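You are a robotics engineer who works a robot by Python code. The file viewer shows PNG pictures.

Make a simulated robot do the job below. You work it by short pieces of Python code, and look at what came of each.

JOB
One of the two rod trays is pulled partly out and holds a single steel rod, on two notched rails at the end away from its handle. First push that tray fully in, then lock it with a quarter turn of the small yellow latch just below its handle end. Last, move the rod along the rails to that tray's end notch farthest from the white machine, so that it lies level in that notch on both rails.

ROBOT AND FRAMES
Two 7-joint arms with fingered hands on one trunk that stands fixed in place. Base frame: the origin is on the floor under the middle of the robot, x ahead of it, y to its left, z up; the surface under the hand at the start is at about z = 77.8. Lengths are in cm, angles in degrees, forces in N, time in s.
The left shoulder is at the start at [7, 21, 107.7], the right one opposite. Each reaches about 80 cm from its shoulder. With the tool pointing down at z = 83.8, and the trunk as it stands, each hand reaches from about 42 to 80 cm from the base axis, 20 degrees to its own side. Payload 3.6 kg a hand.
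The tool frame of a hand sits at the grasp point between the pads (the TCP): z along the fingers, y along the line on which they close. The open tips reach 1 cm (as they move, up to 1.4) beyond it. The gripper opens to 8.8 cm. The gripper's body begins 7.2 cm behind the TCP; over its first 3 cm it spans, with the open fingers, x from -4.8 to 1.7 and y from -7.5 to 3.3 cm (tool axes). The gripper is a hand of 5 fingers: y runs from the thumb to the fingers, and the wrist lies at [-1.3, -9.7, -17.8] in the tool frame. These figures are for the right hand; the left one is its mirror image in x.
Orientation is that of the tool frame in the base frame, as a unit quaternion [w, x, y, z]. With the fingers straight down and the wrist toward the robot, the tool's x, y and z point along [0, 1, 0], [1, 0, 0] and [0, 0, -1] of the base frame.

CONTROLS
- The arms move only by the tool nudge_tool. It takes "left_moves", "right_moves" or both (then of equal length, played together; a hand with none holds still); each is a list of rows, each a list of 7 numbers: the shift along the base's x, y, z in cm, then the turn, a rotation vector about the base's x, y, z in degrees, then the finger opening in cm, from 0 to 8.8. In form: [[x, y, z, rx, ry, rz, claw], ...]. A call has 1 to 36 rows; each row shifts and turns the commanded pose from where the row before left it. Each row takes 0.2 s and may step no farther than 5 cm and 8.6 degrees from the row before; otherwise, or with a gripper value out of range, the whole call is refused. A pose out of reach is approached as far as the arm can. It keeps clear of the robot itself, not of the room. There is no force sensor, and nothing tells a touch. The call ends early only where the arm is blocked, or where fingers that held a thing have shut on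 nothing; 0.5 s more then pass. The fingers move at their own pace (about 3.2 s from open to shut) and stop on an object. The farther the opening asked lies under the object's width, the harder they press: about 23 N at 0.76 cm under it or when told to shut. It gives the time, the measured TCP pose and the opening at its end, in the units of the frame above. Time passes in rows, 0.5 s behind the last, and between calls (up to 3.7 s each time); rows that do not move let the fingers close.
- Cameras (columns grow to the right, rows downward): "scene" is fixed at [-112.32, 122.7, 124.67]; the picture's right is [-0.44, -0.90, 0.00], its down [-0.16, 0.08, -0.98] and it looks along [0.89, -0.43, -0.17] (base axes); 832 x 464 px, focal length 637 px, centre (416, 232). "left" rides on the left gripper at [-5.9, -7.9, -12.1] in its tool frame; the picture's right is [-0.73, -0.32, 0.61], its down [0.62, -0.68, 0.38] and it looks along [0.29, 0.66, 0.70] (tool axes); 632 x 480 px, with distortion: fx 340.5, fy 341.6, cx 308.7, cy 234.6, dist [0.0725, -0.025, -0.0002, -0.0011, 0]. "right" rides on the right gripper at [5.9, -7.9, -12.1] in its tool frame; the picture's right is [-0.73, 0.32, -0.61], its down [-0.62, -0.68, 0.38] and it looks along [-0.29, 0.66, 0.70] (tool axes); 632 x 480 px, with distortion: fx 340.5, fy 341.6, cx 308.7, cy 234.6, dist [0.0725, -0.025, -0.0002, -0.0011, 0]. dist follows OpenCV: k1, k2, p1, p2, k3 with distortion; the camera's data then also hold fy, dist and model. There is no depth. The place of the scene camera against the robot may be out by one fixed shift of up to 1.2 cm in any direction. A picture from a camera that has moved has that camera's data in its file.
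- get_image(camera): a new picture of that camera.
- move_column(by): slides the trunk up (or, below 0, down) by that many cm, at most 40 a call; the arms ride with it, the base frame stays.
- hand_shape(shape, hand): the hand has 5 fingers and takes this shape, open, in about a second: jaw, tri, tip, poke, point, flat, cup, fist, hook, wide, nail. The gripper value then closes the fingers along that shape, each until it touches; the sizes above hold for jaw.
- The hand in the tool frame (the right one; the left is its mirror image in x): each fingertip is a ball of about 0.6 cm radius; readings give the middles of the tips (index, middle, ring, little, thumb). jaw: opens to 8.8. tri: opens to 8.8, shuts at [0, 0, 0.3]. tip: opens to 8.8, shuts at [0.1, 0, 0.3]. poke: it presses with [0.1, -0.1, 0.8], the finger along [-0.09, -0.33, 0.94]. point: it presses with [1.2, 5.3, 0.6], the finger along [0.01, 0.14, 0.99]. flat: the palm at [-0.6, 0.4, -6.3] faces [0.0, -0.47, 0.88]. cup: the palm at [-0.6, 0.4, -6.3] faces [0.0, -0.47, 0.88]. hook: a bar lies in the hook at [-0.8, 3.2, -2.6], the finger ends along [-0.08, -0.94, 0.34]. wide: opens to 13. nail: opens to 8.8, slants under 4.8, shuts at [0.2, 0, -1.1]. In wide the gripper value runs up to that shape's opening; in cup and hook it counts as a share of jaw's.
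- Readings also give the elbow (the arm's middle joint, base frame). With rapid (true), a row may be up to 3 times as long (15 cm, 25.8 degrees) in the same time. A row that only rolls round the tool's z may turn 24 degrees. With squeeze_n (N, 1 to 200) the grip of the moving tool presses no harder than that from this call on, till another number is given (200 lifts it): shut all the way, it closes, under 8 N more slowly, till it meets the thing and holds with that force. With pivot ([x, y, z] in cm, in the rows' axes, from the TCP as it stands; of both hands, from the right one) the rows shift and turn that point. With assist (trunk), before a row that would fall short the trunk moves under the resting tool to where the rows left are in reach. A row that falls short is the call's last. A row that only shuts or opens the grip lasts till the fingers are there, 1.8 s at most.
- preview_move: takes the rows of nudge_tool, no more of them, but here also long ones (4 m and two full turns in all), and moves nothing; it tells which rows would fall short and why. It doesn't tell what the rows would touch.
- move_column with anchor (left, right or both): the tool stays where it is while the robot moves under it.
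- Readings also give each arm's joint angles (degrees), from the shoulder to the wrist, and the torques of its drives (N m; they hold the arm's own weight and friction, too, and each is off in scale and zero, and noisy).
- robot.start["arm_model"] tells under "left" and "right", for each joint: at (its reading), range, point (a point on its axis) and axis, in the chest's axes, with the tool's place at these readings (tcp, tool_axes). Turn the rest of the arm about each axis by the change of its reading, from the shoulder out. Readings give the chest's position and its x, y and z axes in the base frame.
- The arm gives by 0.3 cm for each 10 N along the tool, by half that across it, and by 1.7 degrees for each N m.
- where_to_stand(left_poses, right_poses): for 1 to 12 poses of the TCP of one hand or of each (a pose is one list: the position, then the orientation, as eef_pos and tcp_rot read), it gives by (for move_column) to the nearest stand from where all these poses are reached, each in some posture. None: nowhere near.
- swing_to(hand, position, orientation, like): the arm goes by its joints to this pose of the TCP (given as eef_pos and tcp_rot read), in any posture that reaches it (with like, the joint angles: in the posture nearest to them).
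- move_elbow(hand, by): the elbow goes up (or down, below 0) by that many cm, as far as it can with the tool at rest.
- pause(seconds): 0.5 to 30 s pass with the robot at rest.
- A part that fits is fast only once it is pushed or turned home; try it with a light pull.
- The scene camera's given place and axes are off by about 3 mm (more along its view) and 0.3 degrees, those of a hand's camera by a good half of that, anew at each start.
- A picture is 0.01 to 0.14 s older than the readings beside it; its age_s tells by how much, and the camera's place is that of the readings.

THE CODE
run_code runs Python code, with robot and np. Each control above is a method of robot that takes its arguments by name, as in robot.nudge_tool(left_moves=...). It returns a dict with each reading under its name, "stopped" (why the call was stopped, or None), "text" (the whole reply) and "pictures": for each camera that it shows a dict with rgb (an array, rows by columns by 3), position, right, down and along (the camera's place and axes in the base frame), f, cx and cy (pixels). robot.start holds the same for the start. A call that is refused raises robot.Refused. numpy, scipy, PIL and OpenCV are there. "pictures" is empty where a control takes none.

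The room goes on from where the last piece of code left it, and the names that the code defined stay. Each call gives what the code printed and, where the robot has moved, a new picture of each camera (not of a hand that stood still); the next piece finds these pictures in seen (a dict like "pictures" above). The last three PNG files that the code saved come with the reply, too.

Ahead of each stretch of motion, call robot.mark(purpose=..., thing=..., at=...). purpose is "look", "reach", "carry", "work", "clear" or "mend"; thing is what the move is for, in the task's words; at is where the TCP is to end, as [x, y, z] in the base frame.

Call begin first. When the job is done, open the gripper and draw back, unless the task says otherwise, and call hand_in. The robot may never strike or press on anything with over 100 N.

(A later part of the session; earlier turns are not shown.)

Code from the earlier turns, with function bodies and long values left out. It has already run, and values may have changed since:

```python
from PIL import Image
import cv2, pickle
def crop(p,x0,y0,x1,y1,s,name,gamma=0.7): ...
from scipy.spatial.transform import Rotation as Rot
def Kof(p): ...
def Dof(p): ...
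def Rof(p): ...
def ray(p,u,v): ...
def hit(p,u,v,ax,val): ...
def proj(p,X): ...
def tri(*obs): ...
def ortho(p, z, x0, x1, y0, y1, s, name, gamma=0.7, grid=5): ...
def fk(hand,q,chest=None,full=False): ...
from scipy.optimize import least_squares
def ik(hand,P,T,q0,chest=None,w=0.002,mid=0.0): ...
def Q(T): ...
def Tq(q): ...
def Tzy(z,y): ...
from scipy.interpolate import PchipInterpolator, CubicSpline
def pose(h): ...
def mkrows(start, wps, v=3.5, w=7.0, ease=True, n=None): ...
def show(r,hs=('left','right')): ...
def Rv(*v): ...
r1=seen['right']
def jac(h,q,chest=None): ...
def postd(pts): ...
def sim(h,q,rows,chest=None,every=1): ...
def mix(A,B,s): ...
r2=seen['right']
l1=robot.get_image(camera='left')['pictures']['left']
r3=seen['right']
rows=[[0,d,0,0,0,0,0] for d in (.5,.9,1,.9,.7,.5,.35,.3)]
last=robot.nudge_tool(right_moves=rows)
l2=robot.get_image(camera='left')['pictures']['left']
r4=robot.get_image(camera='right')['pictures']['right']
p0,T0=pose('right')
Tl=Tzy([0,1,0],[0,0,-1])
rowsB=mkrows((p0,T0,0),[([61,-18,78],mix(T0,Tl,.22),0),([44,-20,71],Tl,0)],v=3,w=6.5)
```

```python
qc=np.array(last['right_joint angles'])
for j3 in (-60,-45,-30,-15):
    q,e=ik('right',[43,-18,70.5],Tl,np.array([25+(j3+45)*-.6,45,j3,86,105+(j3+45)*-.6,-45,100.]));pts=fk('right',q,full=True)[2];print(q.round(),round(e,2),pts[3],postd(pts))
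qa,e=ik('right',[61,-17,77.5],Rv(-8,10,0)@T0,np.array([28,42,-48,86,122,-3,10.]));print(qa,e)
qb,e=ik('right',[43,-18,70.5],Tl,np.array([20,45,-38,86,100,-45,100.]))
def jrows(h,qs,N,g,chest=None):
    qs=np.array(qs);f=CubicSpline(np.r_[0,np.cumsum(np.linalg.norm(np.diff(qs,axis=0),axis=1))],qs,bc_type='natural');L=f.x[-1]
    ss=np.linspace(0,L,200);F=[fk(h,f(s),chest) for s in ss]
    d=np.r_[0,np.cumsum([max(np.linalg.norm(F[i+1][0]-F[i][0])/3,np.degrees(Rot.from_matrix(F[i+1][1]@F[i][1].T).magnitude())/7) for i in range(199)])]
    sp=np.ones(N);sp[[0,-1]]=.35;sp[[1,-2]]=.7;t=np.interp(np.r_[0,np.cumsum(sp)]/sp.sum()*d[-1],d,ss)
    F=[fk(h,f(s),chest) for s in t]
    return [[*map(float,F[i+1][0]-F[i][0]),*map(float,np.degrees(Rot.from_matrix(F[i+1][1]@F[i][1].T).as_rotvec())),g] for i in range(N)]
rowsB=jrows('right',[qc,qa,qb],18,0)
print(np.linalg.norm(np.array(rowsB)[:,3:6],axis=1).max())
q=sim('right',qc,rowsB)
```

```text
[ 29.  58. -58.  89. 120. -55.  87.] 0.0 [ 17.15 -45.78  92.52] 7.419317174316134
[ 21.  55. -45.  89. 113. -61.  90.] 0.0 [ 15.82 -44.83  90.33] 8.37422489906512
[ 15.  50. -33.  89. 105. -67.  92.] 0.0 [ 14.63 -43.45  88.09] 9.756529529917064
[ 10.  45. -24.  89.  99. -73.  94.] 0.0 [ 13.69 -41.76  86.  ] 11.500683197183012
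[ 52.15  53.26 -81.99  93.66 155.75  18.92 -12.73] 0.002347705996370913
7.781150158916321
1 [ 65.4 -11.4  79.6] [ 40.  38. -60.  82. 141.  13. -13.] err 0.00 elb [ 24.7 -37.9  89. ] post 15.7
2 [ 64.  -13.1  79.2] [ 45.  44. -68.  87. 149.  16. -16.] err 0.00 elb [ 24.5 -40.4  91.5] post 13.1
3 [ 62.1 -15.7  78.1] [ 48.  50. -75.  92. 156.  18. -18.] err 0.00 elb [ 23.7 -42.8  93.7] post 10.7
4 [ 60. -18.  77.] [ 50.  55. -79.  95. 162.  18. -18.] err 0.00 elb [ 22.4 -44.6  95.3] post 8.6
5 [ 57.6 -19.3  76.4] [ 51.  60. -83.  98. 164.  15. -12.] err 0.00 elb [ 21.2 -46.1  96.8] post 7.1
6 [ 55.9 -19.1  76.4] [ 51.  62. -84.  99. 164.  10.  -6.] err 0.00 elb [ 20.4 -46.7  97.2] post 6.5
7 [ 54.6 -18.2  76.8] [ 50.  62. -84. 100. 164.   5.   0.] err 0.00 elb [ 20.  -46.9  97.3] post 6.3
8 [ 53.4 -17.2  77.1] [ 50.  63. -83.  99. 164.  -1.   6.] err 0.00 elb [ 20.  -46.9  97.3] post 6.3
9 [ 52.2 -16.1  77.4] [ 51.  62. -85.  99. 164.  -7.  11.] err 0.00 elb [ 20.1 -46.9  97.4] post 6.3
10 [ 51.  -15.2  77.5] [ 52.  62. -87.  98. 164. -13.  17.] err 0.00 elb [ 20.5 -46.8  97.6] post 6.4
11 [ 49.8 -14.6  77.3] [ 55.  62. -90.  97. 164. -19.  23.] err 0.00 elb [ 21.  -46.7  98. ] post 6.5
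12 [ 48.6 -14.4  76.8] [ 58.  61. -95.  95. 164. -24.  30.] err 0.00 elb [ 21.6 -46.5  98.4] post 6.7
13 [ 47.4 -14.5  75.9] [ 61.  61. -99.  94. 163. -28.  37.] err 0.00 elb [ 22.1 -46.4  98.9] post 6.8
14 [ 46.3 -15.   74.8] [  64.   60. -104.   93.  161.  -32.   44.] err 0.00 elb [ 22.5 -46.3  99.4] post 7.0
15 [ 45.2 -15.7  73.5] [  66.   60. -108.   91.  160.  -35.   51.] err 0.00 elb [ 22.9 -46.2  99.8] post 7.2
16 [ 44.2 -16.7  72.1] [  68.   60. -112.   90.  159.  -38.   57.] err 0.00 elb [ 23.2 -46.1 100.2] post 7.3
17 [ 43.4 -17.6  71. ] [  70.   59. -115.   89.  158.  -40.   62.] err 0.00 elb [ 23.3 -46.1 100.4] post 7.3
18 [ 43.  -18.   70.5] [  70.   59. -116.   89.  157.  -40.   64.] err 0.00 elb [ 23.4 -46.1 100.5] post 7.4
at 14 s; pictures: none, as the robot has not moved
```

```python
def pospath(h,qa,qb,Ps,N,g,chest=None):
    Ps=np.array([fk(h,qa,chest)[0]]+list(Ps)+[fk(h,qb,chest)[0]]);s=np.r_[0,np.cumsum(np.linalg.norm(np.diff(Ps,axis=0),axis=1))];f=PchipInterpolator(s/s[-1],Ps)
    sp=np.ones(N);sp[[0,-1]]=.35;sp[[1,-2]]=.7;t=np.r_[0,np.cumsum(sp)]/sp.sum();F=[]
    for u in t:
        ql=qa*(1-u)+qb*u
        q=least_squares(lambda q:np.r_[fk(h,q,chest)[0]-f(u),0.005*(q-ql)],ql).x;F.append(fk(h,q,chest))
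    return [[*map(float,F[i+1][0]-F[i][0]),*map(float,np.degrees(Rot.from_matrix(F[i+1][1]@F[i][1].T).as_rotvec())),g] for i in range(N)]
qb,e=ik('right',[43,-17.5,70.5],Tl,np.array([12,47,-28,89,102,-70,93.]))
rowsB=pospath('right',qc,qb,[[62,-16.5,78],[53,-18,74.5]],17,0)
print(np.linalg.norm(np.array(rowsB)[:,3:6],axis=1).max())
q=sim('right',qc,rowsB)
print(robot.preview_move(right_moves=rowsB)['text'])
```

```text
7.732639528769283
1 [ 65.8 -11.4  79.1] [ 36.  34. -53.  79. 136.   8. -11.] err 0.00 elb [ 23.9 -36.4  87.2] post 17.0
2 [ 65.2 -12.8  78.9] [ 34.  36. -51.  79. 137.   4.  -9.] err 0.00 elb [ 23.2 -37.3  87.2] post 16.0
3 [ 64.2 -14.5  78.7] [ 33.  39. -50.  80. 140.  -0.  -6.] err 0.00 elb [ 22.3 -38.5  87.6] post 14.7
4 [ 63.1 -15.8  78.3] [ 33.  42. -50.  80. 143.  -5.  -3.] err 0.00 elb [ 21.6 -39.8  88.3] post 13.4
5 [ 61.8 -16.6  77.9] [ 33.  45. -52.  81. 146.  -9.   1.] err 0.00 elb [ 21.2 -40.9  89.1] post 12.3
6 [ 60.4 -17.   77.4] [ 34.  47. -55.  81. 148. -12.   6.] err 0.00 elb [ 20.9 -42.   90. ] post 11.2
7 [ 58.7 -17.4  76.8] [ 35.  50. -59.  82. 150. -16.  11.] err 0.00 elb [ 20.7 -43.   91.1] post 10.2
8 [ 56.9 -17.7  76.1] [ 37.  53. -63.  83. 151. -19.  17.] err 0.00 elb [ 20.5 -43.9  92.1] post 9.3
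9 [ 55.1 -17.9  75.3] [ 39.  55. -68.  83. 151. -23.  23.] err 0.00 elb [ 20.4 -44.6  93.2] post 8.6
10 [ 53.3 -18.   74.6] [ 42.  57. -72.  84. 151. -26.  30.] err 0.00 elb [ 20.4 -45.2  94.1] post 8.0
11 [ 51.6 -18.   74. ] [ 44.  58. -77.  85. 150. -29.  37.] err 0.00 elb [ 20.4 -45.6  95. ] post 7.6
12 [ 49.9 -18.   73.3] [ 47.  59. -81.  86. 149. -32.  45.] err 0.00 elb [ 20.5 -45.9  95.7] post 7.3
13 [ 48.2 -17.9  72.6] [ 49.  60. -85.  86. 147. -35.  52.] err 0.00 elb [ 20.6 -46.2  96.4] post 7.0
14 [ 46.5 -17.9  71.9] [ 52.  61. -89.  87. 146. -38.  60.] err 0.00 elb [ 20.8 -46.3  96.9] post 6.9
15 [ 44.8 -17.7  71.2] [ 54.  61. -93.  88. 144. -41.  67.] err 0.00 elb [ 21.  -46.4  97.4] post 6.8
16 [ 43.6 -17.6  70.7] [ 55.  61. -95.  89. 143. -43.  72.] err 0.00 elb [ 21.1 -46.5  97.7] post 6.7
17 [ 43.  -17.5  70.5] [ 56.  61. -96.  89. 142. -44.  75.] err 0.00 elb [ 21.2 -46.5  97.8] post 6.7
every row is in reach
right fingertips at the last pose, as now bent (base frame): [[43.5, -21.7, 70.7], [42.3, -21.5, 71.0], [41.0, -22.1, 71.2], [40.0, -22.3, 71.2], [44.7, -18.4, 68.8]]
at 14 s; pictures: scene
```

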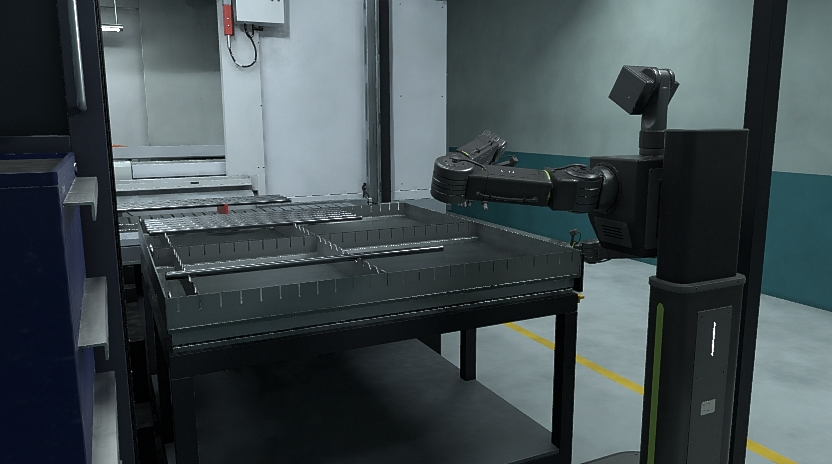

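```python
rowsC=[list(r) for r in rowsB[:6]]
for r in rowsC: r[1]-=0.25; r[2]-=0.25
q1=sim('right',qc,rowsC)
cam=np.array([5.9,-7.9,-12.1])
for u in np.linspace(0,1,11):
    p,t,pts=fk('right',q1*(1-u)+qb*u,full=True);print(p,'cam',p+t@cam,'elb',pts[3],round(postd(pts),1))
```

```text
1 [ 65.8 -11.7  78.8] [ 35.  34. -52.  79. 135.   7. -11.] err 0.00 elb [ 23.8 -36.3  86.9] post 17.1
2 [ 65.2 -13.3  78.4] [ 33.  35. -48.  78. 136.   3.  -9.] err 0.00 elb [ 22.8 -37.   86.7] post 16.3
3 [ 64.2 -15.2  77.9] [ 31.  38. -46.  78. 139.  -3.  -7.] err 0.00 elb [ 21.8 -38.2  86.9] post 15.0
4 [ 63.1 -16.8  77.3] [ 30.  40. -46.  78. 142.  -8.  -4.] err 0.00 elb [ 21.1 -39.3  87.4] post 13.9
5 [ 61.8 -17.8  76.7] [ 30.  43. -47.  77. 144. -12.  -0.] err 0.00 elb [ 20.7 -40.4  88.1] post 12.8
6 [ 60.4 -18.5  75.9] [ 30.  45. -50.  77. 146. -17.   4.] err 0.00 elb [ 20.3 -41.3  88.8] post 11.9
[ 60.36 -18.52  75.94] cam [ 51.98 -28.06  85.01] elb [ 20.31 -41.35  88.85] 11.9
[ 58.67 -17.52  76.21] cam [ 51.62 -28.31  85.02] elb [ 19.73 -41.45  88.55] 11.8
[ 56.91 -16.71  76.29] cam [ 51.36 -28.5   84.88] elb [ 19.13 -41.55  88.28] 11.7
[ 55.12 -16.09  76.17] cam [ 51.15 -28.62  84.59] elb [ 18.53 -41.65  88.02] 11.5
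[ 53.32 -15.67  75.86] cam [ 50.99 -28.68  84.15] elb [ 17.92 -41.76  87.79] 11.4
[ 51.53 -15.43  75.35] cam [ 50.82 -28.7   83.54] elb [ 17.3  -41.86  87.57] 11.3
[ 49.76 -15.4   74.66] cam [ 50.62 -28.71  82.77] elb [ 16.68 -41.97  87.38] 11.2
[ 48.02 -15.58  73.81] cam [ 50.35 -28.75  81.86] elb [ 16.05 -42.08  87.2 ] 11.1
[ 46.31 -15.98  72.81] cam [ 49.99 -28.88  80.8 ] elb [ 15.42 -42.19  87.04] 11.0
[ 44.64 -16.62  71.7 ] cam [ 49.51 -29.14  79.63] elb [ 14.78 -42.3   86.91] 10.9
[ 43.  -17.5  70.5] cam [ 48.9 -29.6  78.4] elb [ 14.14 -42.42  86.79] 10.8
at 14 s; pictures: none, as the robot has not moved
```

```python
robot.mark(purpose='reach',thing='small yellow latch',at=[43,-18,70])
last=robot.nudge_tool(right_moves=rowsC);show(last,['right'])
if not last['stopped']:
    last=robot.swing_to(hand='right',position=[43,-18,70],orientation=[float(a) for a in Q(Tl)],like=[float(a) for a in qb]);show(last,['right'])
```

```text
t 16.2 stopped None chest [0.24, 0.01, 107.76]
  right eef_pos [60.59, -17.84, 75.83]
  right tcp_rot [-0.491, 0.644, 0.355, 0.468]
  right width 0.0
  right joint angles [28.7, 44.0, -47.1, 77.8, 141.3, -16.1, 8.2]
  right joint torques [11.02, 6.07, 4.96, 2.83, 0.24, -0.07, -0.07]
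  right elbow [19.97, -40.63, 88.05]
t 17.6 stopped stopped (right hand): the arm was blocked; the commanded pose is now the measured one chest [0.32, 0.14, 107.79]
  right eef_pos [53.22, -15.65, 75.11]
  right tcp_rot [0.672, -0.625, -0.252, -0.308]
  right width 0.0
  right joint angles [21.6, 45.8, -39.7, 83.2, 124.0, -37.2, 44.8]
  right joint torques [7.85, 8.98, 4.77, 3.47, 0.47, 0.0, -0.05]
  right elbow [17.73, -41.76, 87.36]
at 18 s; pictures: scene, right, left
```

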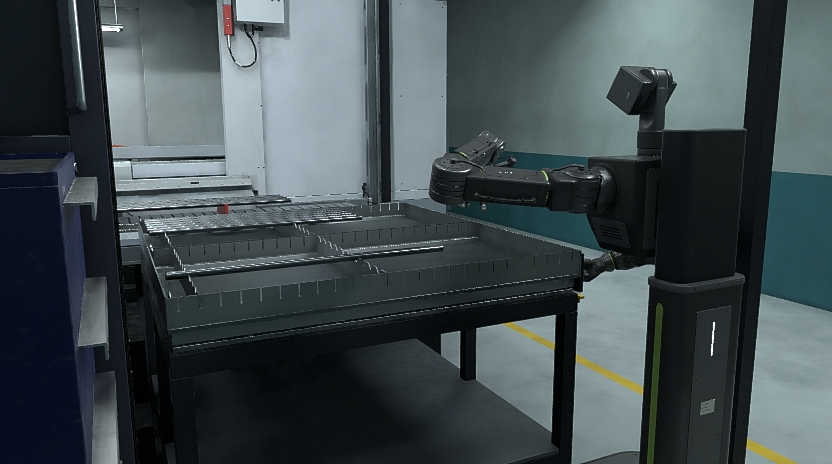

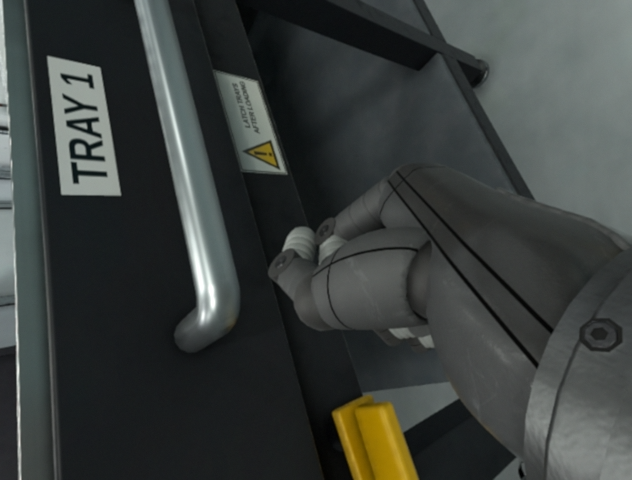

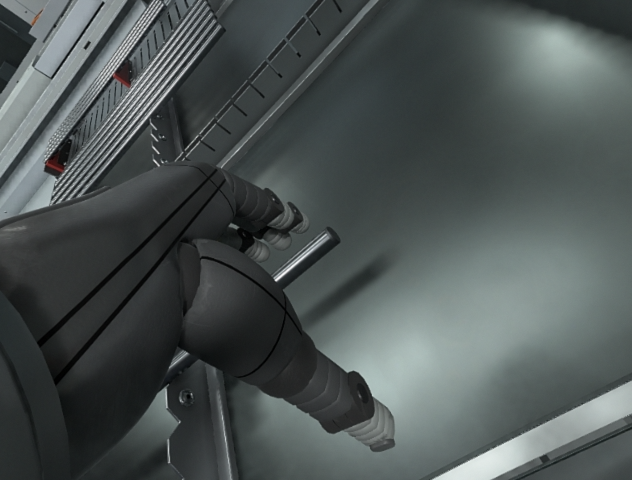

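```python
r5=seen['right'];sc5=seen['scene'];l3=seen['left']
crop(r5,290,360,450,480,7,'a.png');crop(sc5,560,280,600,310,24,'b.png',0.5)
Cs=np.linspace([10,-38.8],[15.2,-45.7],8)
def postd(pts):
    best=1e9
    for a,b,ex in ((1,3,0),(3,3,1.0),(3,4,0),(4,5,0)):
        for s in np.linspace(0,1,14):
            p=pts[a]*(1-s)+pts[b]*s
            for c in Cs: best=min(best,np.hypot(max(c[0]-5.5-p[0],0,p[0]-c[0]),max(p[1]-c[1],0,c[1]-5.5-p[1]))-ex)
    return best
print('at stops',postd(fk('right',[110.9,67.6,-92.1,106.2,85.9,-63.1,51.7],full=True)[2]),postd(fk('right',last['right_joint angles'],full=True)[2]))
print('handle bend',tri((r5,221,305),(r1,263,466)),'label corner',tri((r5,61,195),(r2 if False else r4,164,312)),tri((r5,121,195),(r4,213,366)),tri((r5,47,56),(r4,227,207)))
for n,uv,y in [('tongue a',(333,411),-9.6),('tongue b',(371,395),-9.6),('fin root',(355,410),-10.1),('fin out',(388,404),-12.3),('plate bottom',(323,478),-8.2)]: print(n,hit(r5,*uv,1,y))
```

```text
at stops 3.5513930887676612 3.2002940297562237
handle bend (array([ 51.79, -30.87,  84.88]), [1.22, 1.22]) label corner (array([62.62, -8.62, 83.  ]), [0.0, 0.0]) (array([62.8 , -8.47, 80.24]), [0.01, 0.01]) (array([72.56, -8.37, 82.97]), [0.01, 0.01])
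tongue a [47.68 -9.6  70.91]
tongue b [47.57 -9.6  67.73]
fin root [ 47.32 -10.1   69.71]
fin out [ 47.32 -12.3   69.04]
plate bottom [44.6  -8.2  71.88]
at 18 s; pictures: a.png, b.png
```

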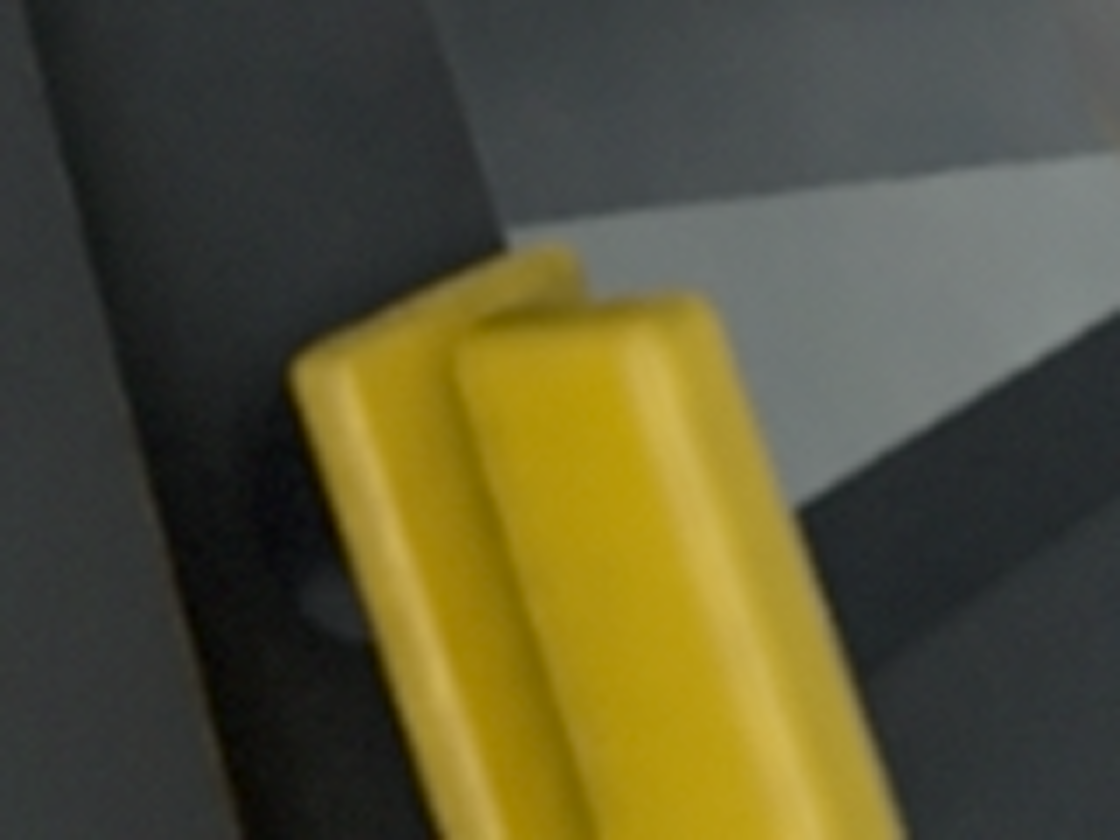

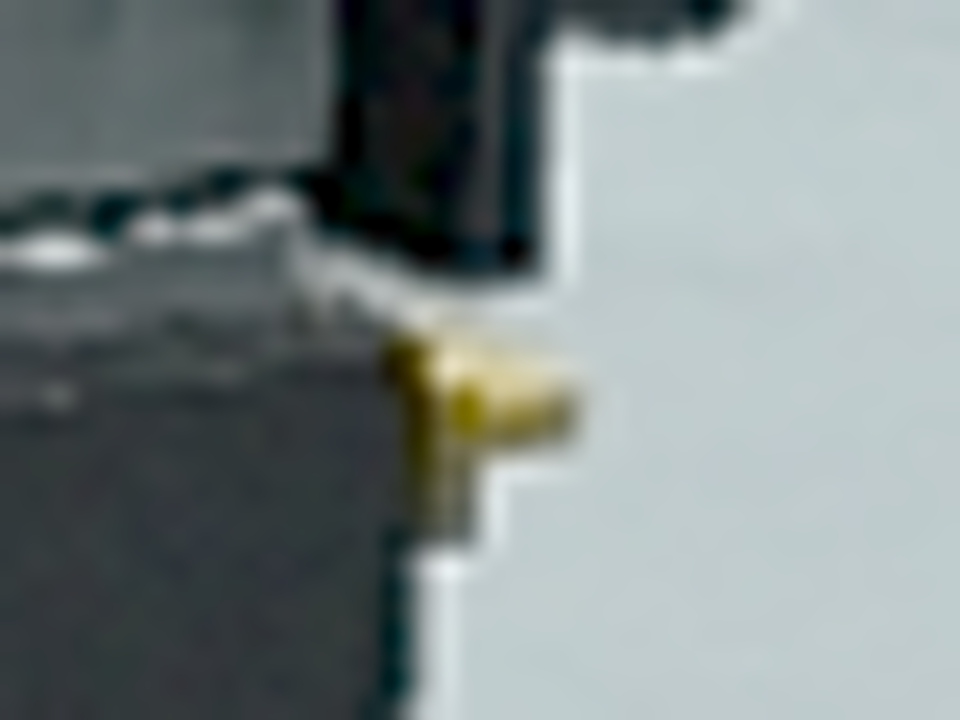

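```python
ims=[robot.get_image(camera='right')['pictures']['right']['rgb'].astype(float) for i in range(6)]
r5avg=np.mean(ims,0)
crop(np.clip((r5avg-10)*4,0,255),290,360,450,480,7,'a.png',0.8)
qc=np.array(last['right_joint angles']);P,T=fk('right',qc);print(T)
q=qc.copy()
for dz in range(0,21,2):
    q,e=ik('right',P,T,q,107.77+dz,w=.003);pts=fk('right',q,107.77+dz,True)[2];print(dz,q.round(),round(e,2),pts[3],round(postd(pts),1))
```

```text
[[ 0.68  0.73  0.05]
 [-0.1   0.03  0.99]
 [ 0.72 -0.68  0.09]]
0 [ 22.  46. -40.  83. 124. -37.  45.] 0.0 [ 17.42 -41.73  87.5 ] 3.2
2 [ 21.  43. -39.  79. 125. -39.  41.] 0.0 [ 17.46 -40.72  88.53] 3.8
4 [ 20.  41. -38.  75. 126. -40.  37.] 0.0 [ 17.59 -39.62  89.63] 4.6
6 [ 20.  38. -37.  70. 126. -42.  33.] 0.0 [ 17.83 -38.44  90.8 ] 5.5
8 [ 20.  35. -37.  65. 127. -44.  28.] 0.0 [ 18.2  -37.17  92.06] 6.5
10 [ 21.  32. -36.  58. 128. -47.  24.] 0.0 [ 18.76 -35.78  93.44] 7.8
12 [ 22.  29. -35.  51. 128. -49.  19.] 0.0 [ 19.58 -34.25  94.98] 9.4
14 [ 24.  25. -34.  42. 129. -53.  14.] 0.0 [ 20.81 -32.47  96.75] 11.4
16 [ 28.  20. -33.  28. 130. -58.   6.] 0.0 [ 22.98 -30.09  99.07] 14.0
18 [ 34.  15. -32.  11. 131. -63.  -2.] 0.69 [ 25.85 -27.35 102.27] 15.9
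20 [ 33.  14. -32.  11. 131. -61.  -4.] 1.98 [ 25.42 -27.13 103.87] 15.9
at 18 s; pictures: a.png
```

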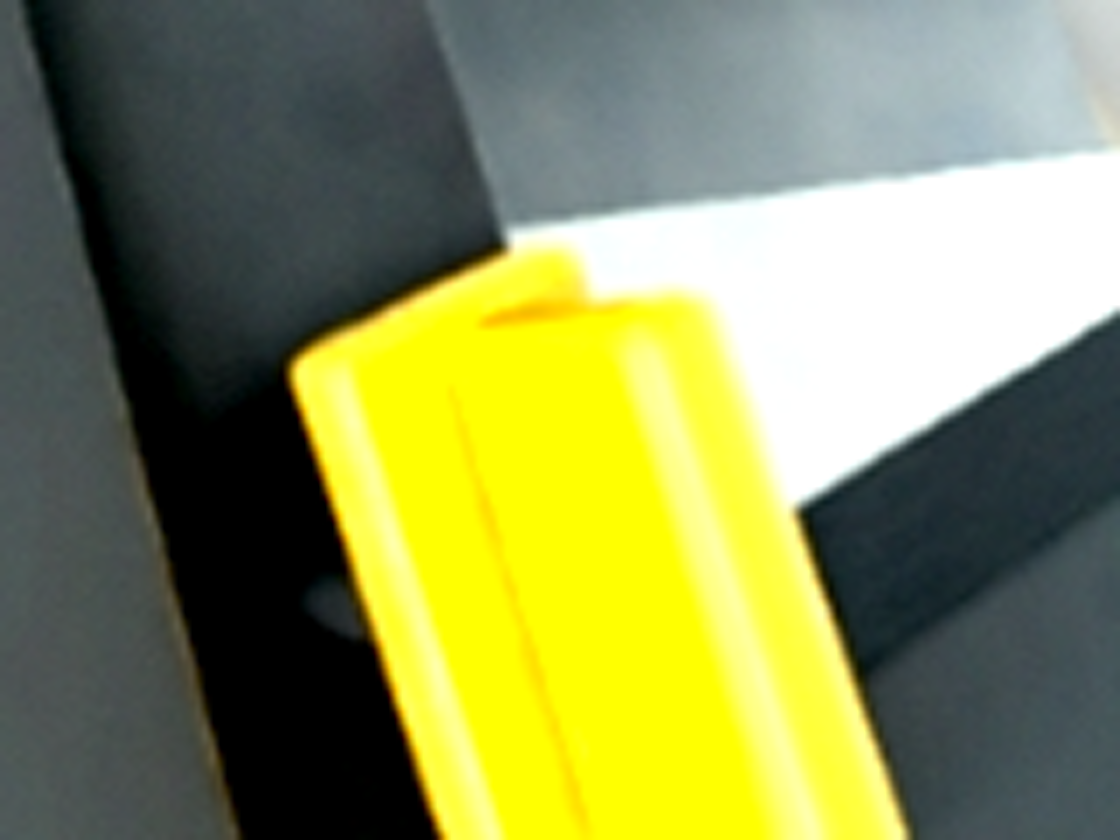

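```python
q=qc.copy()
for dz in range(0,15,2): q,e=ik('right',P,T,q,107.77+dz,w=.003)
tipT=np.array([1.2,5.2,0.0])
Tf=Rv(0,0,-5)@Rv(5,0,0)@Tl
print(Tf,Tf@[0.01,.14,.99])
pre=np.array([42.8,-14.5,67.3])-Tf@tipT
rowsD=mkrows((P,T,0),[(pre,Tf,0)],v=2.5,w=6.5)
q=sim('right',q,rowsD,121.77)
q=sim('right',q,[[0,3.7,0,0,0,0,0],[0,0,2,0,0,0,0],[1,0,2,0,0,0,0],[1.5,0,1,0,0,0,0]],121.77)
```

```text
[[ 1.    0.01  0.09]
 [-0.09  0.09  0.99]
 [ 0.   -1.    0.09]] [ 0.1   0.99 -0.05]
1 [ 52.6 -15.7  75.1] [ 23.  26. -35.  44. 129. -52.  17.] err 0.00 elb [ 20.4 -33.   96.7] post 10.8
2 [ 51.6 -15.6  74.9] [ 22.  28. -37.  48. 128. -51.  22.] err 0.00 elb [ 19.6 -33.9  96.8] post 9.6
3 [ 50.2 -15.5  74.6] [ 21.  31. -40.  52. 127. -49.  30.] err 0.00 elb [ 18.7 -35.1  97. ] post 8.2
4 [ 48.7 -15.4  74.2] [ 20.  33. -43.  56. 126. -49.  38.] err 0.00 elb [ 18.1 -36.1  97.3] post 7.1
5 [ 47.3 -15.3  73.9] [ 19.  35. -45.  59. 125. -48.  44.] err 0.00 elb [ 17.6 -37.   97.7] post 6.2
6 [ 45.9 -15.2  73.5] [ 19.  37. -48.  61. 125. -49.  51.] err 0.00 elb [ 17.3 -37.7  98. ] post 5.5
7 [ 44.5 -15.1  73.2] [ 19.  38. -50.  63. 124. -50.  57.] err 0.00 elb [ 17.  -38.4  98.4] post 4.9
8 [ 43.1 -15.   72.8] [ 19.  40. -52.  65. 124. -51.  62.] err 0.00 elb [ 16.9 -38.9  98.7] post 4.5
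9 [ 42.1 -14.9  72.6] [ 19.  40. -54.  65. 124. -52.  66.] err 0.00 elb [ 16.8 -39.1  98.9] post 4.2
10 [ 41.6 -14.8  72.5] [ 19.  41. -54.  66. 124. -52.  68.] err 0.00 elb [ 16.7 -39.3  98.9] post 4.1
1 [ 41.6 -11.1  72.5] [ 20.  39. -57.  69. 121. -48.  72.] err 0.00 elb [ 17.1 -38.2  98.3] post 5.0
2 [ 41.6 -11.1  74.5] [ 20.  42. -57.  74. 121. -46.  76.] err 0.00 elb [ 16.9 -39.6  99.3] post 4.0
3 [ 42.6 -11.1  76.5] [ 22.  43. -58.  78. 120. -46.  80.] err 0.00 elb [ 17.4 -40.3 100.1] post 4.0
4 [ 44.1 -11.1  77.5] [ 24.  43. -58.  77. 120. -48.  81.] err 0.00 elb [ 18.3 -40.1 100.4] post 4.8
at 18 s; pictures: none, as the robot has not moved
```

```python
pts=fk('right',qc,full=True)[2];L1=np.linalg.norm(pts[3]-pts[1]);L2=np.linalg.norm(pts[5]-pts[3]);print(L1,L2)
def worst(P,T,ch):
    s=np.array([6.98,-21.03,ch]);w=P+T@[-1.3,-9.7,-17.8];d=np.linalg.norm(w-s)
    if d>L1+L2: return -1,d
    n=(w-s)/d;a=(L1*L1-L2*L2+d*d)/2/d;r=np.sqrt(L1*L1-a*a);u=np.cross(n,[0,0,1]);u/=np.linalg.norm(u);v=np.cross(n,u)
    return min(postd([s,s,s,e,e,w]) for e in [s+a*n+r*(u*np.cos(t)+v*np.sin(t)) for t in np.radians([-10,10,25,40,60])]),d
keys=[[42.8,-14,67.3],[42.8,-10.8,67.3],[42.8,-10.8,70],[43.5,-10.8,71.7],[45,-10.8,72.6]]
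for dz in (16,18,20,22):
  for roll in (0,15,30):
    for yaw in (-5,5):
        Tt=Rv(0,0,yaw)@Rv(0,roll,0)@Rv(5,0,0)@Tl
        o=np.array([worst(np.array(k)-Tt@tipT,Tt,107.77+dz) for k in keys])
        if o[:,0].min()>0:
            qq,e=ik('right',np.array(keys[0])-Tt@tipT,Tt,np.array([25,30,-54,50,124,-52,68.]),107.77+dz)
            print(dz,roll,yaw,'post',o[:,0].round(1),'d',o[:,1].max().round(1),qq.round(),round(e,2))
```

```text
30.81508857350833 29.25984178988642
16 0 -5 post [5.1 5.8 4.  3.7 4.8] d 54.8 [ 19.  37. -54.  59. 124. -54.  64.] 0.0
16 0 5 post [8.9 9.4 7.3 6.9 8. ] d 56.9 [ 26.  33. -57.  48. 122. -65.  58.] 0.0
16 15 -5 post [9.  9.4 7.4 7.1 8.1] d 56.8 [ 27.  33. -58.  49. 125. -65.  76.] 0.0
16 15 5 post [13.2 13.3 11.3 10.8 11.7] d 58.9 [ 34.  26. -61.  33. 121. -77.  68.] 0.0
16 30 -5 post [14.3 14.1 11.9 11.4 12.2] d 59.6 [ 35.  22. -60.  24. 124. -81.  81.] 0.0
18 0 -5 post [6.9 7.4 5.3 4.9 5.8] d 56.4 [ 20.  33. -53.  51. 125. -56.  59.] 0.0
18 0 5 post [11.3 11.5  8.7  8.2  9.3] d 58.4 [ 28.  28. -57.  38. 122. -68.  53.] 0.0
18 15 -5 post [11.4 11.5  8.8  8.3  9.4] d 58.4 [ 28.  28. -57.  38. 125. -68.  70.] 0.0
20 0 -5 post [9.3 9.5 6.8 6.2 7.1] d 58.0 [ 22.  28. -53.  41. 125. -59.  54.] 0.0
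20 0 5 post [15.  14.3 10.6  9.8 10.9] d 60.0 [ 32.  18. -56.  16. 123. -74.  42.] 0.01
20 15 -5 post [14.8 14.2 10.7  9.9 11. ] d 59.9 [ 32.  19. -56.  18. 124. -73.  61.] 0.01
22 0 -5 post [13.3 12.7  8.7  7.8  8.7] d 59.7 [ 25.  21. -52.  24. 126. -64.  46.] 0.0
at 18 s; pictures: none, as the robot has not moved
```

```python
robot.mark(purpose='mend',thing='draw the right upper arm away from the post',at=[53.2,-15.7,75.1])
last=robot.move_column(by=15,anchor='right');show(last)
ch=last['chest position'][2]
print(postd(fk('right',last['right_joint angles'],ch,True)[2]))
p0,T0=pose('right')
Tf=Rv(0,17,0)@Rv(5,0,0)@Tl
pre=np.array([42.8,-14.3,67.3])-Tf@tipT
rowsD=mkrows((p0,T0,0),[(pre,Tf,0)],v=2.5,w=6.5)
q=sim('right',last['right_joint angles'],rowsD,ch)
print(robot.preview_move(right_moves=rowsD)['text'])
```

```text
t 20.6 stopped None chest [0.24, 0.13, 122.68]
  left eef_pos [44.59, 26.87, 114.51]
  left tcp_rot [0.0, 0.707, 0.707, 0.0]
  left width 8.81
  left joint angles [104.9, 76.3, -85.2, 131.0, 75.0, -80.9, 55.7]
  left joint torques [5.12, -3.41, 4.35, -1.44, -0.41, 0.28, 0.03]
  left elbow [16.75, 49.92, 125.46]
  right eef_pos [53.21, -15.77, 75.03]
  right tcp_rot [0.672, -0.625, -0.252, -0.307]
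  right width 0.0
  right joint angles [26.2, 22.4, -34.1, 35.0, 130.1, -55.2, 9.7]
  right joint torques [10.76, 3.67, 2.11, 2.84, 0.54, -0.36, -0.08]
  right elbow [21.97, -31.38, 98.01]
12.980587705588023
1 [ 52.7 -15.6  74.9] [ 26.  23. -35.  37. 129. -54.  13.] err 0.00 elb [ 21.6 -31.7  97.7] post 12.5
2 [ 52.  -15.6  74.8] [ 25.  25. -38.  41. 128. -53.  20.] err 0.00 elb [ 21.  -32.5  97.8] post 11.6
3 [ 51.  -15.5  74.5] [ 24.  28. -41.  44. 127. -53.  28.] err 0.00 elb [ 20.6 -33.5  98.1] post 10.6
4 [ 50.1 -15.4  74.3] [ 25.  29. -44.  47. 126. -53.  36.] err 0.00 elb [ 20.4 -34.4  98.4] post 10.0
5 [ 49.1 -15.3  74. ] [ 25.  31. -47.  49. 124. -54.  44.] err 0.00 elb [ 20.4 -35.   98.7] post 9.6
6 [ 48.1 -15.2  73.8] [ 26.  32. -50.  50. 124. -56.  50.] err 0.00 elb [ 20.5 -35.4  99. ] post 9.4
7 [ 47.1 -15.1  73.6] [ 27.  33. -52.  50. 123. -58.  57.] err 0.00 elb [ 20.7 -35.7  99.3] post 9.4
8 [ 46.1 -15.   73.3] [ 27.  33. -54.  50. 123. -61.  62.] err 0.00 elb [ 20.9 -35.8  99.5] post 9.6
9 [ 45.1 -14.9  73.1] [ 28.  33. -56.  49. 122. -64.  67.] err 0.00 elb [ 21.3 -35.7  99.7] post 9.9
10 [ 44.1 -14.8  72.8] [ 29.  33. -58.  48. 122. -67.  72.] err 0.00 elb [ 21.6 -35.5  99.8] post 10.3
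11 [ 43.4 -14.7  72.7] [ 30.  32. -59.  46. 123. -70.  75.] err 0.00 elb [ 21.9 -35.2  99.8] post 10.7
12 [ 43.  -14.7  72.6] [ 30.  32. -59.  46. 123. -71.  76.] err 0.00 elb [ 22.  -35.1  99.8] post 10.9
every row is in reach
right fingertips at the last pose, as now bent (base frame): [[43.6, -19.6, 72.5], [42.5, -19.6, 73.0], [41.3, -20.0, 73.6], [40.4, -20.4, 73.8], [44.3, -16.2, 70.6]]
at 21 s; pictures: scene, left
```

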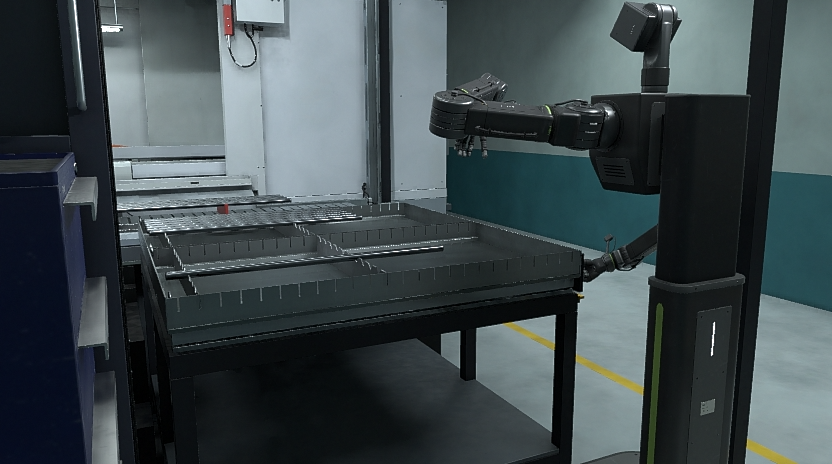

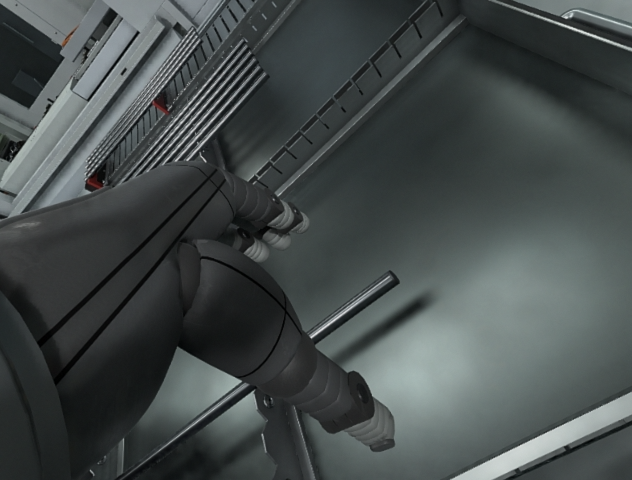

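```python
l4=seen['left']
robot.mark(purpose='reach',thing='small yellow latch',at=[float(a) for a in pre])
last=robot.hand_shape(shape='point',hand='right');print(last['right_width'],last['right_fingertips'])
g=float(np.clip(last['right_width'],0,8.8))
for r in rowsD: r[6]=g
last=robot.nudge_tool(right_moves=rowsD);show(last,['right']);print(last['right_fingertips'])
```

```text
0.0 [[1.24, 5.5, -0.13], [-0.76, -0.62, -4.55], [-2.08, -0.94, -4.73], [-3.14, -1.03, -5.0], [1.49, 2.84, -2.22]]
t 25.1 stopped None chest [0.23, 0.13, 122.69]
  right eef_pos [43.17, -14.68, 72.6]
  right tcp_rot [0.729, -0.668, 0.11, 0.098]
  right width 8.06
  right joint angles [29.2, 31.3, -56.4, 45.4, 120.2, -72.1, 76.9]
  right joint torques [9.38, 5.0, 2.64, 2.11, 0.56, -0.36, -0.02]
  right elbow [21.72, -34.92, 99.52]
[[1.16, 5.32, -0.01], [-0.78, -0.61, -4.85], [-2.13, -0.78, -5.19], [-3.16, -0.86, -5.57], [1.47, 2.57, -2.14]]
at 25 s; pictures: scene, right
```

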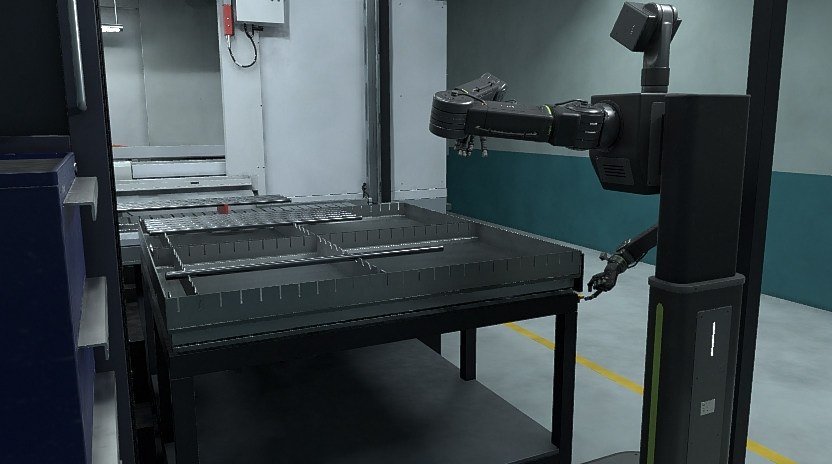

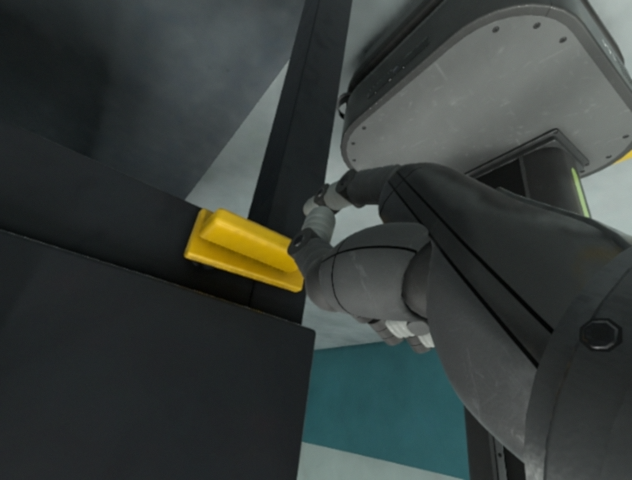

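```python
r6=seen['right'];sc6=seen['scene']
def avg(c,n=6): return np.mean([robot.get_image(camera=c)['pictures'][c]['rgb'].astype(float) for i in range(n)],0)
r6a=avg('right');crop(r6a,170,180,340,320,7,'a.png',0.5)
crop(avg('scene'),560,260,630,315,14,'b.png',0.55)
p0,T0=pose('right');tipT=np.array([1.18,5.3,0]);print('tip',p0+T0@tipT,(proj(r6,p0+T0@tipT)-[170,180])*7,(proj(sc6,p0+T0@tipT)-[560,260])*14)
```

```text
tip [ 42.76 -14.22  67.21] [[1019.71  207.96]] [[392.91 567.21]]
at 25 s; pictures: a.png, b.png
```

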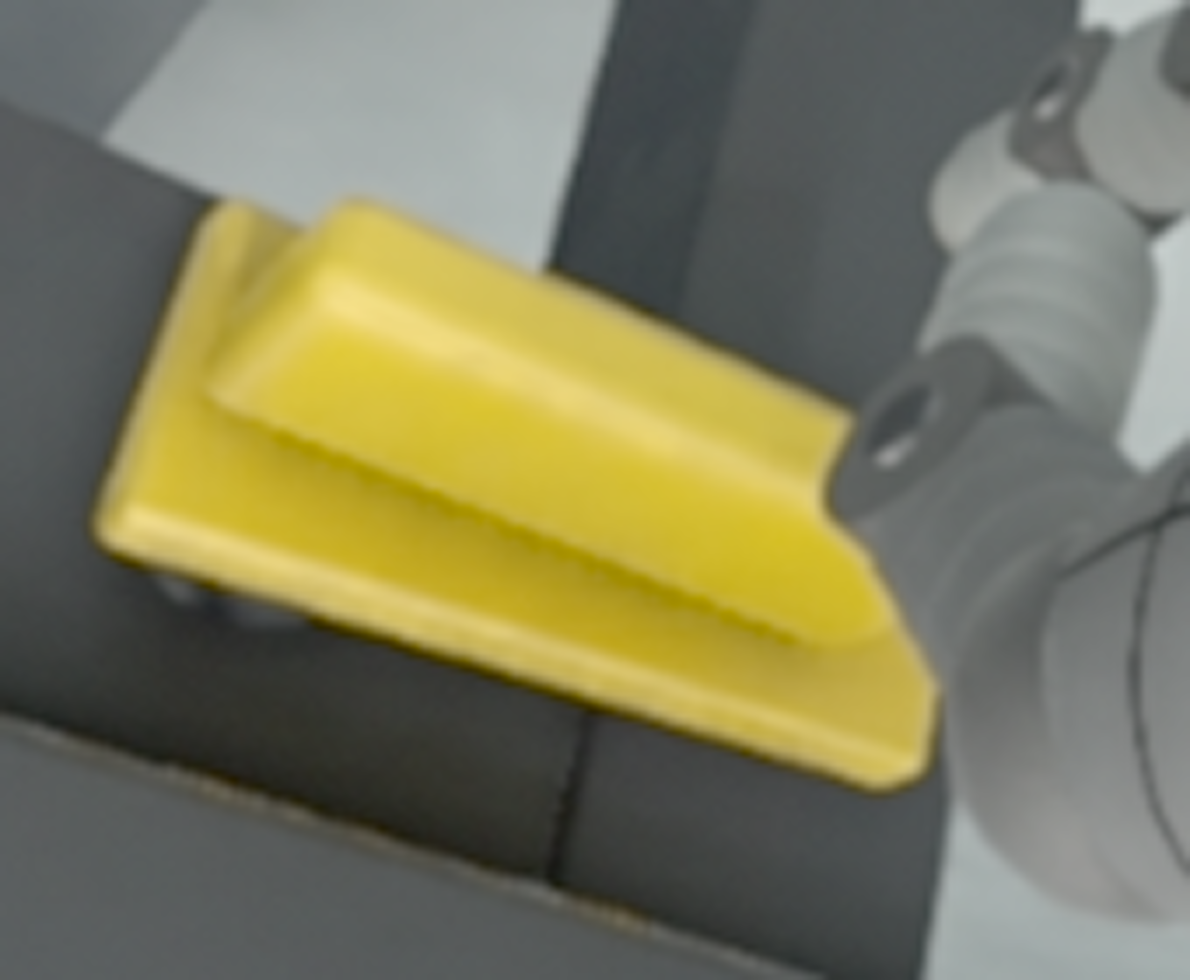

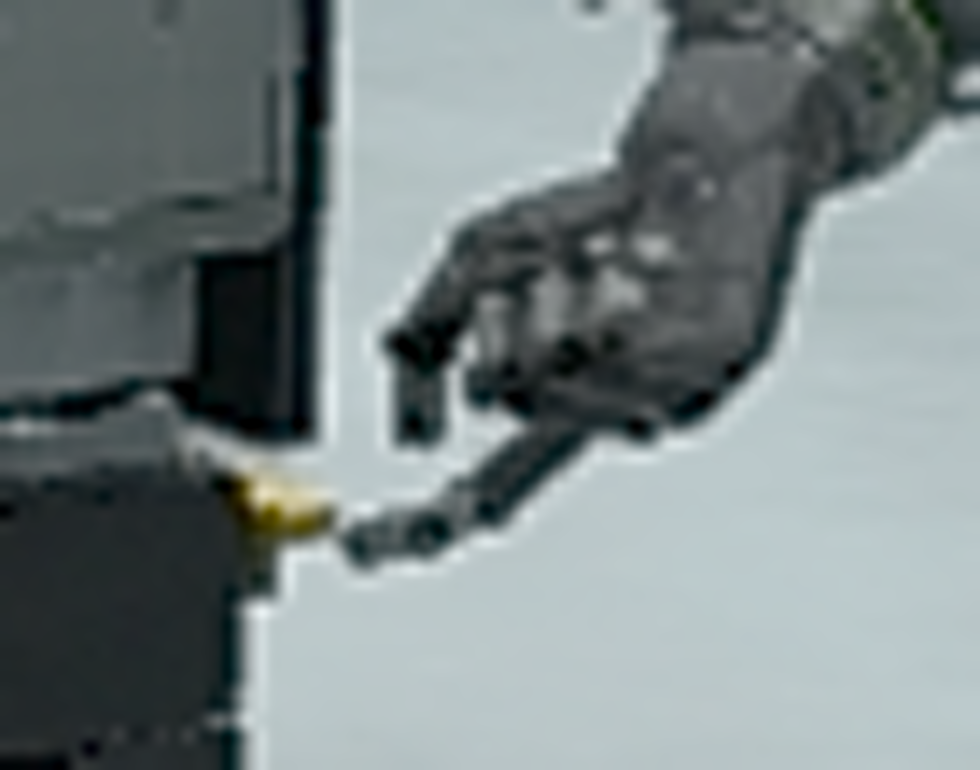

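```python
A=lambda u,v:(r5,290+(u+.5)/7-.5,360+(v+.5)/7-.5)
B=lambda u,v:(r6,170+(u+.5)/7-.5,180+(v+.5)/7-.5)
print('tongue top +x back',tri(A(293,368),B(97,538)))
print('tongue top +x front',tri(A(335,362),B(115,512)))
print('tongue bottom +x front',tri(A(570,247),B(230,200)))
print('fin root top',tri(A(452,340),B(205,393)))
print('fin outer top',tri(A(640,320),B(325,275)))
print('fin outer bottom',tri(A(712,298),B(362,198)))
for n,uv,y in [('tongue -x back',(885,793),-9.1),('fin root -x',(840,655),-9.7),('shaft',(270,625),-7.5),('shaft',(270,625),-8.5),('shaft a',(155,580),-8.5),('shaft b',(320,622),-8.5)]: print(n,hit(*B(*uv),1,y))
print('shaft',tri(A(300,590),B(275,625)))
def orthoY(p,img,y,x0,x1,z0,z1,s,name,gamma=.5):
    xs=np.arange(x0,x1,1/s);zs=np.arange(z1,z0,-1/s);X,Z=np.meshgrid(xs,zs)
    uv=proj(p,np.stack([X.ravel(),np.full(X.size,y),Z.ravel()],1)).astype(np.float32)
    im=cv2.remap(img.astype(np.float32),uv[:,0].reshape(X.shape),uv[:,1].reshape(X.shape),cv2.INTER_CUBIC)
    im=np.ascontiguousarray((255*np.clip(im/255.,0,1)**gamma).astype(np.uint8))
    st=1 if s>=35 else 2
    for x in range(int(np.ceil(x0)),int(x1),st):
        cv2.putText(im,str(x),(int((x-x0)*s)-8,12),0,.4,(0,255,255),1)
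        for z in range(int(np.ceil(z0)),int(z1),st):
            cv2.circle(im,(int((x-x0)*s),int((z1-z)*s)),1,(0,255,255),-1);cv2.putText(im,str(z),(0,int((z1-z)*s)+4),0,.4,(0,255,255),1)
    Image.fromarray(im).save(name)
orthoY(r6,r6a,-9.6,38,50,64,76,70,'a.png');orthoY(r6,(r6a-8)*4,-8.5,38,50,64,76,70,'b.png');orthoY(r5,(r5avg-4)*5,-8.5,38,50,64,76,70,'c.png')
```

```text
tongue top +x back (array([47.32, -7.86, 69.86]), [0.02, 0.02])
tongue top +x front (array([47.36, -8.51, 69.85]), [0.0, 0.0])
tongue bottom +x front (array([47.35, -8.48, 66.76]), [0.02, 0.02])
fin root top (array([47.1 , -8.77, 68.7 ]), [0.05, 0.05])
fin outer top (array([ 47.06, -11.12,  68.51]), [0.08, 0.08])
fin outer bottom (array([ 47.04, -11.44,  67.94]), [0.08, 0.08])
tongue -x back [40.13 -9.1  70.05]
fin root -x [41.19 -9.7  69.2 ]
shaft [45.62 -7.5  69.94]
shaft [45.89 -8.5  70.31]
shaft a [46.88 -8.5  70.27]
shaft b [45.49 -8.5  70.14]
shaft (array([45.37, -6.51, 69.56]), [0.04, 0.04])
at 25 s; pictures: a.png, b.png, c.png
```

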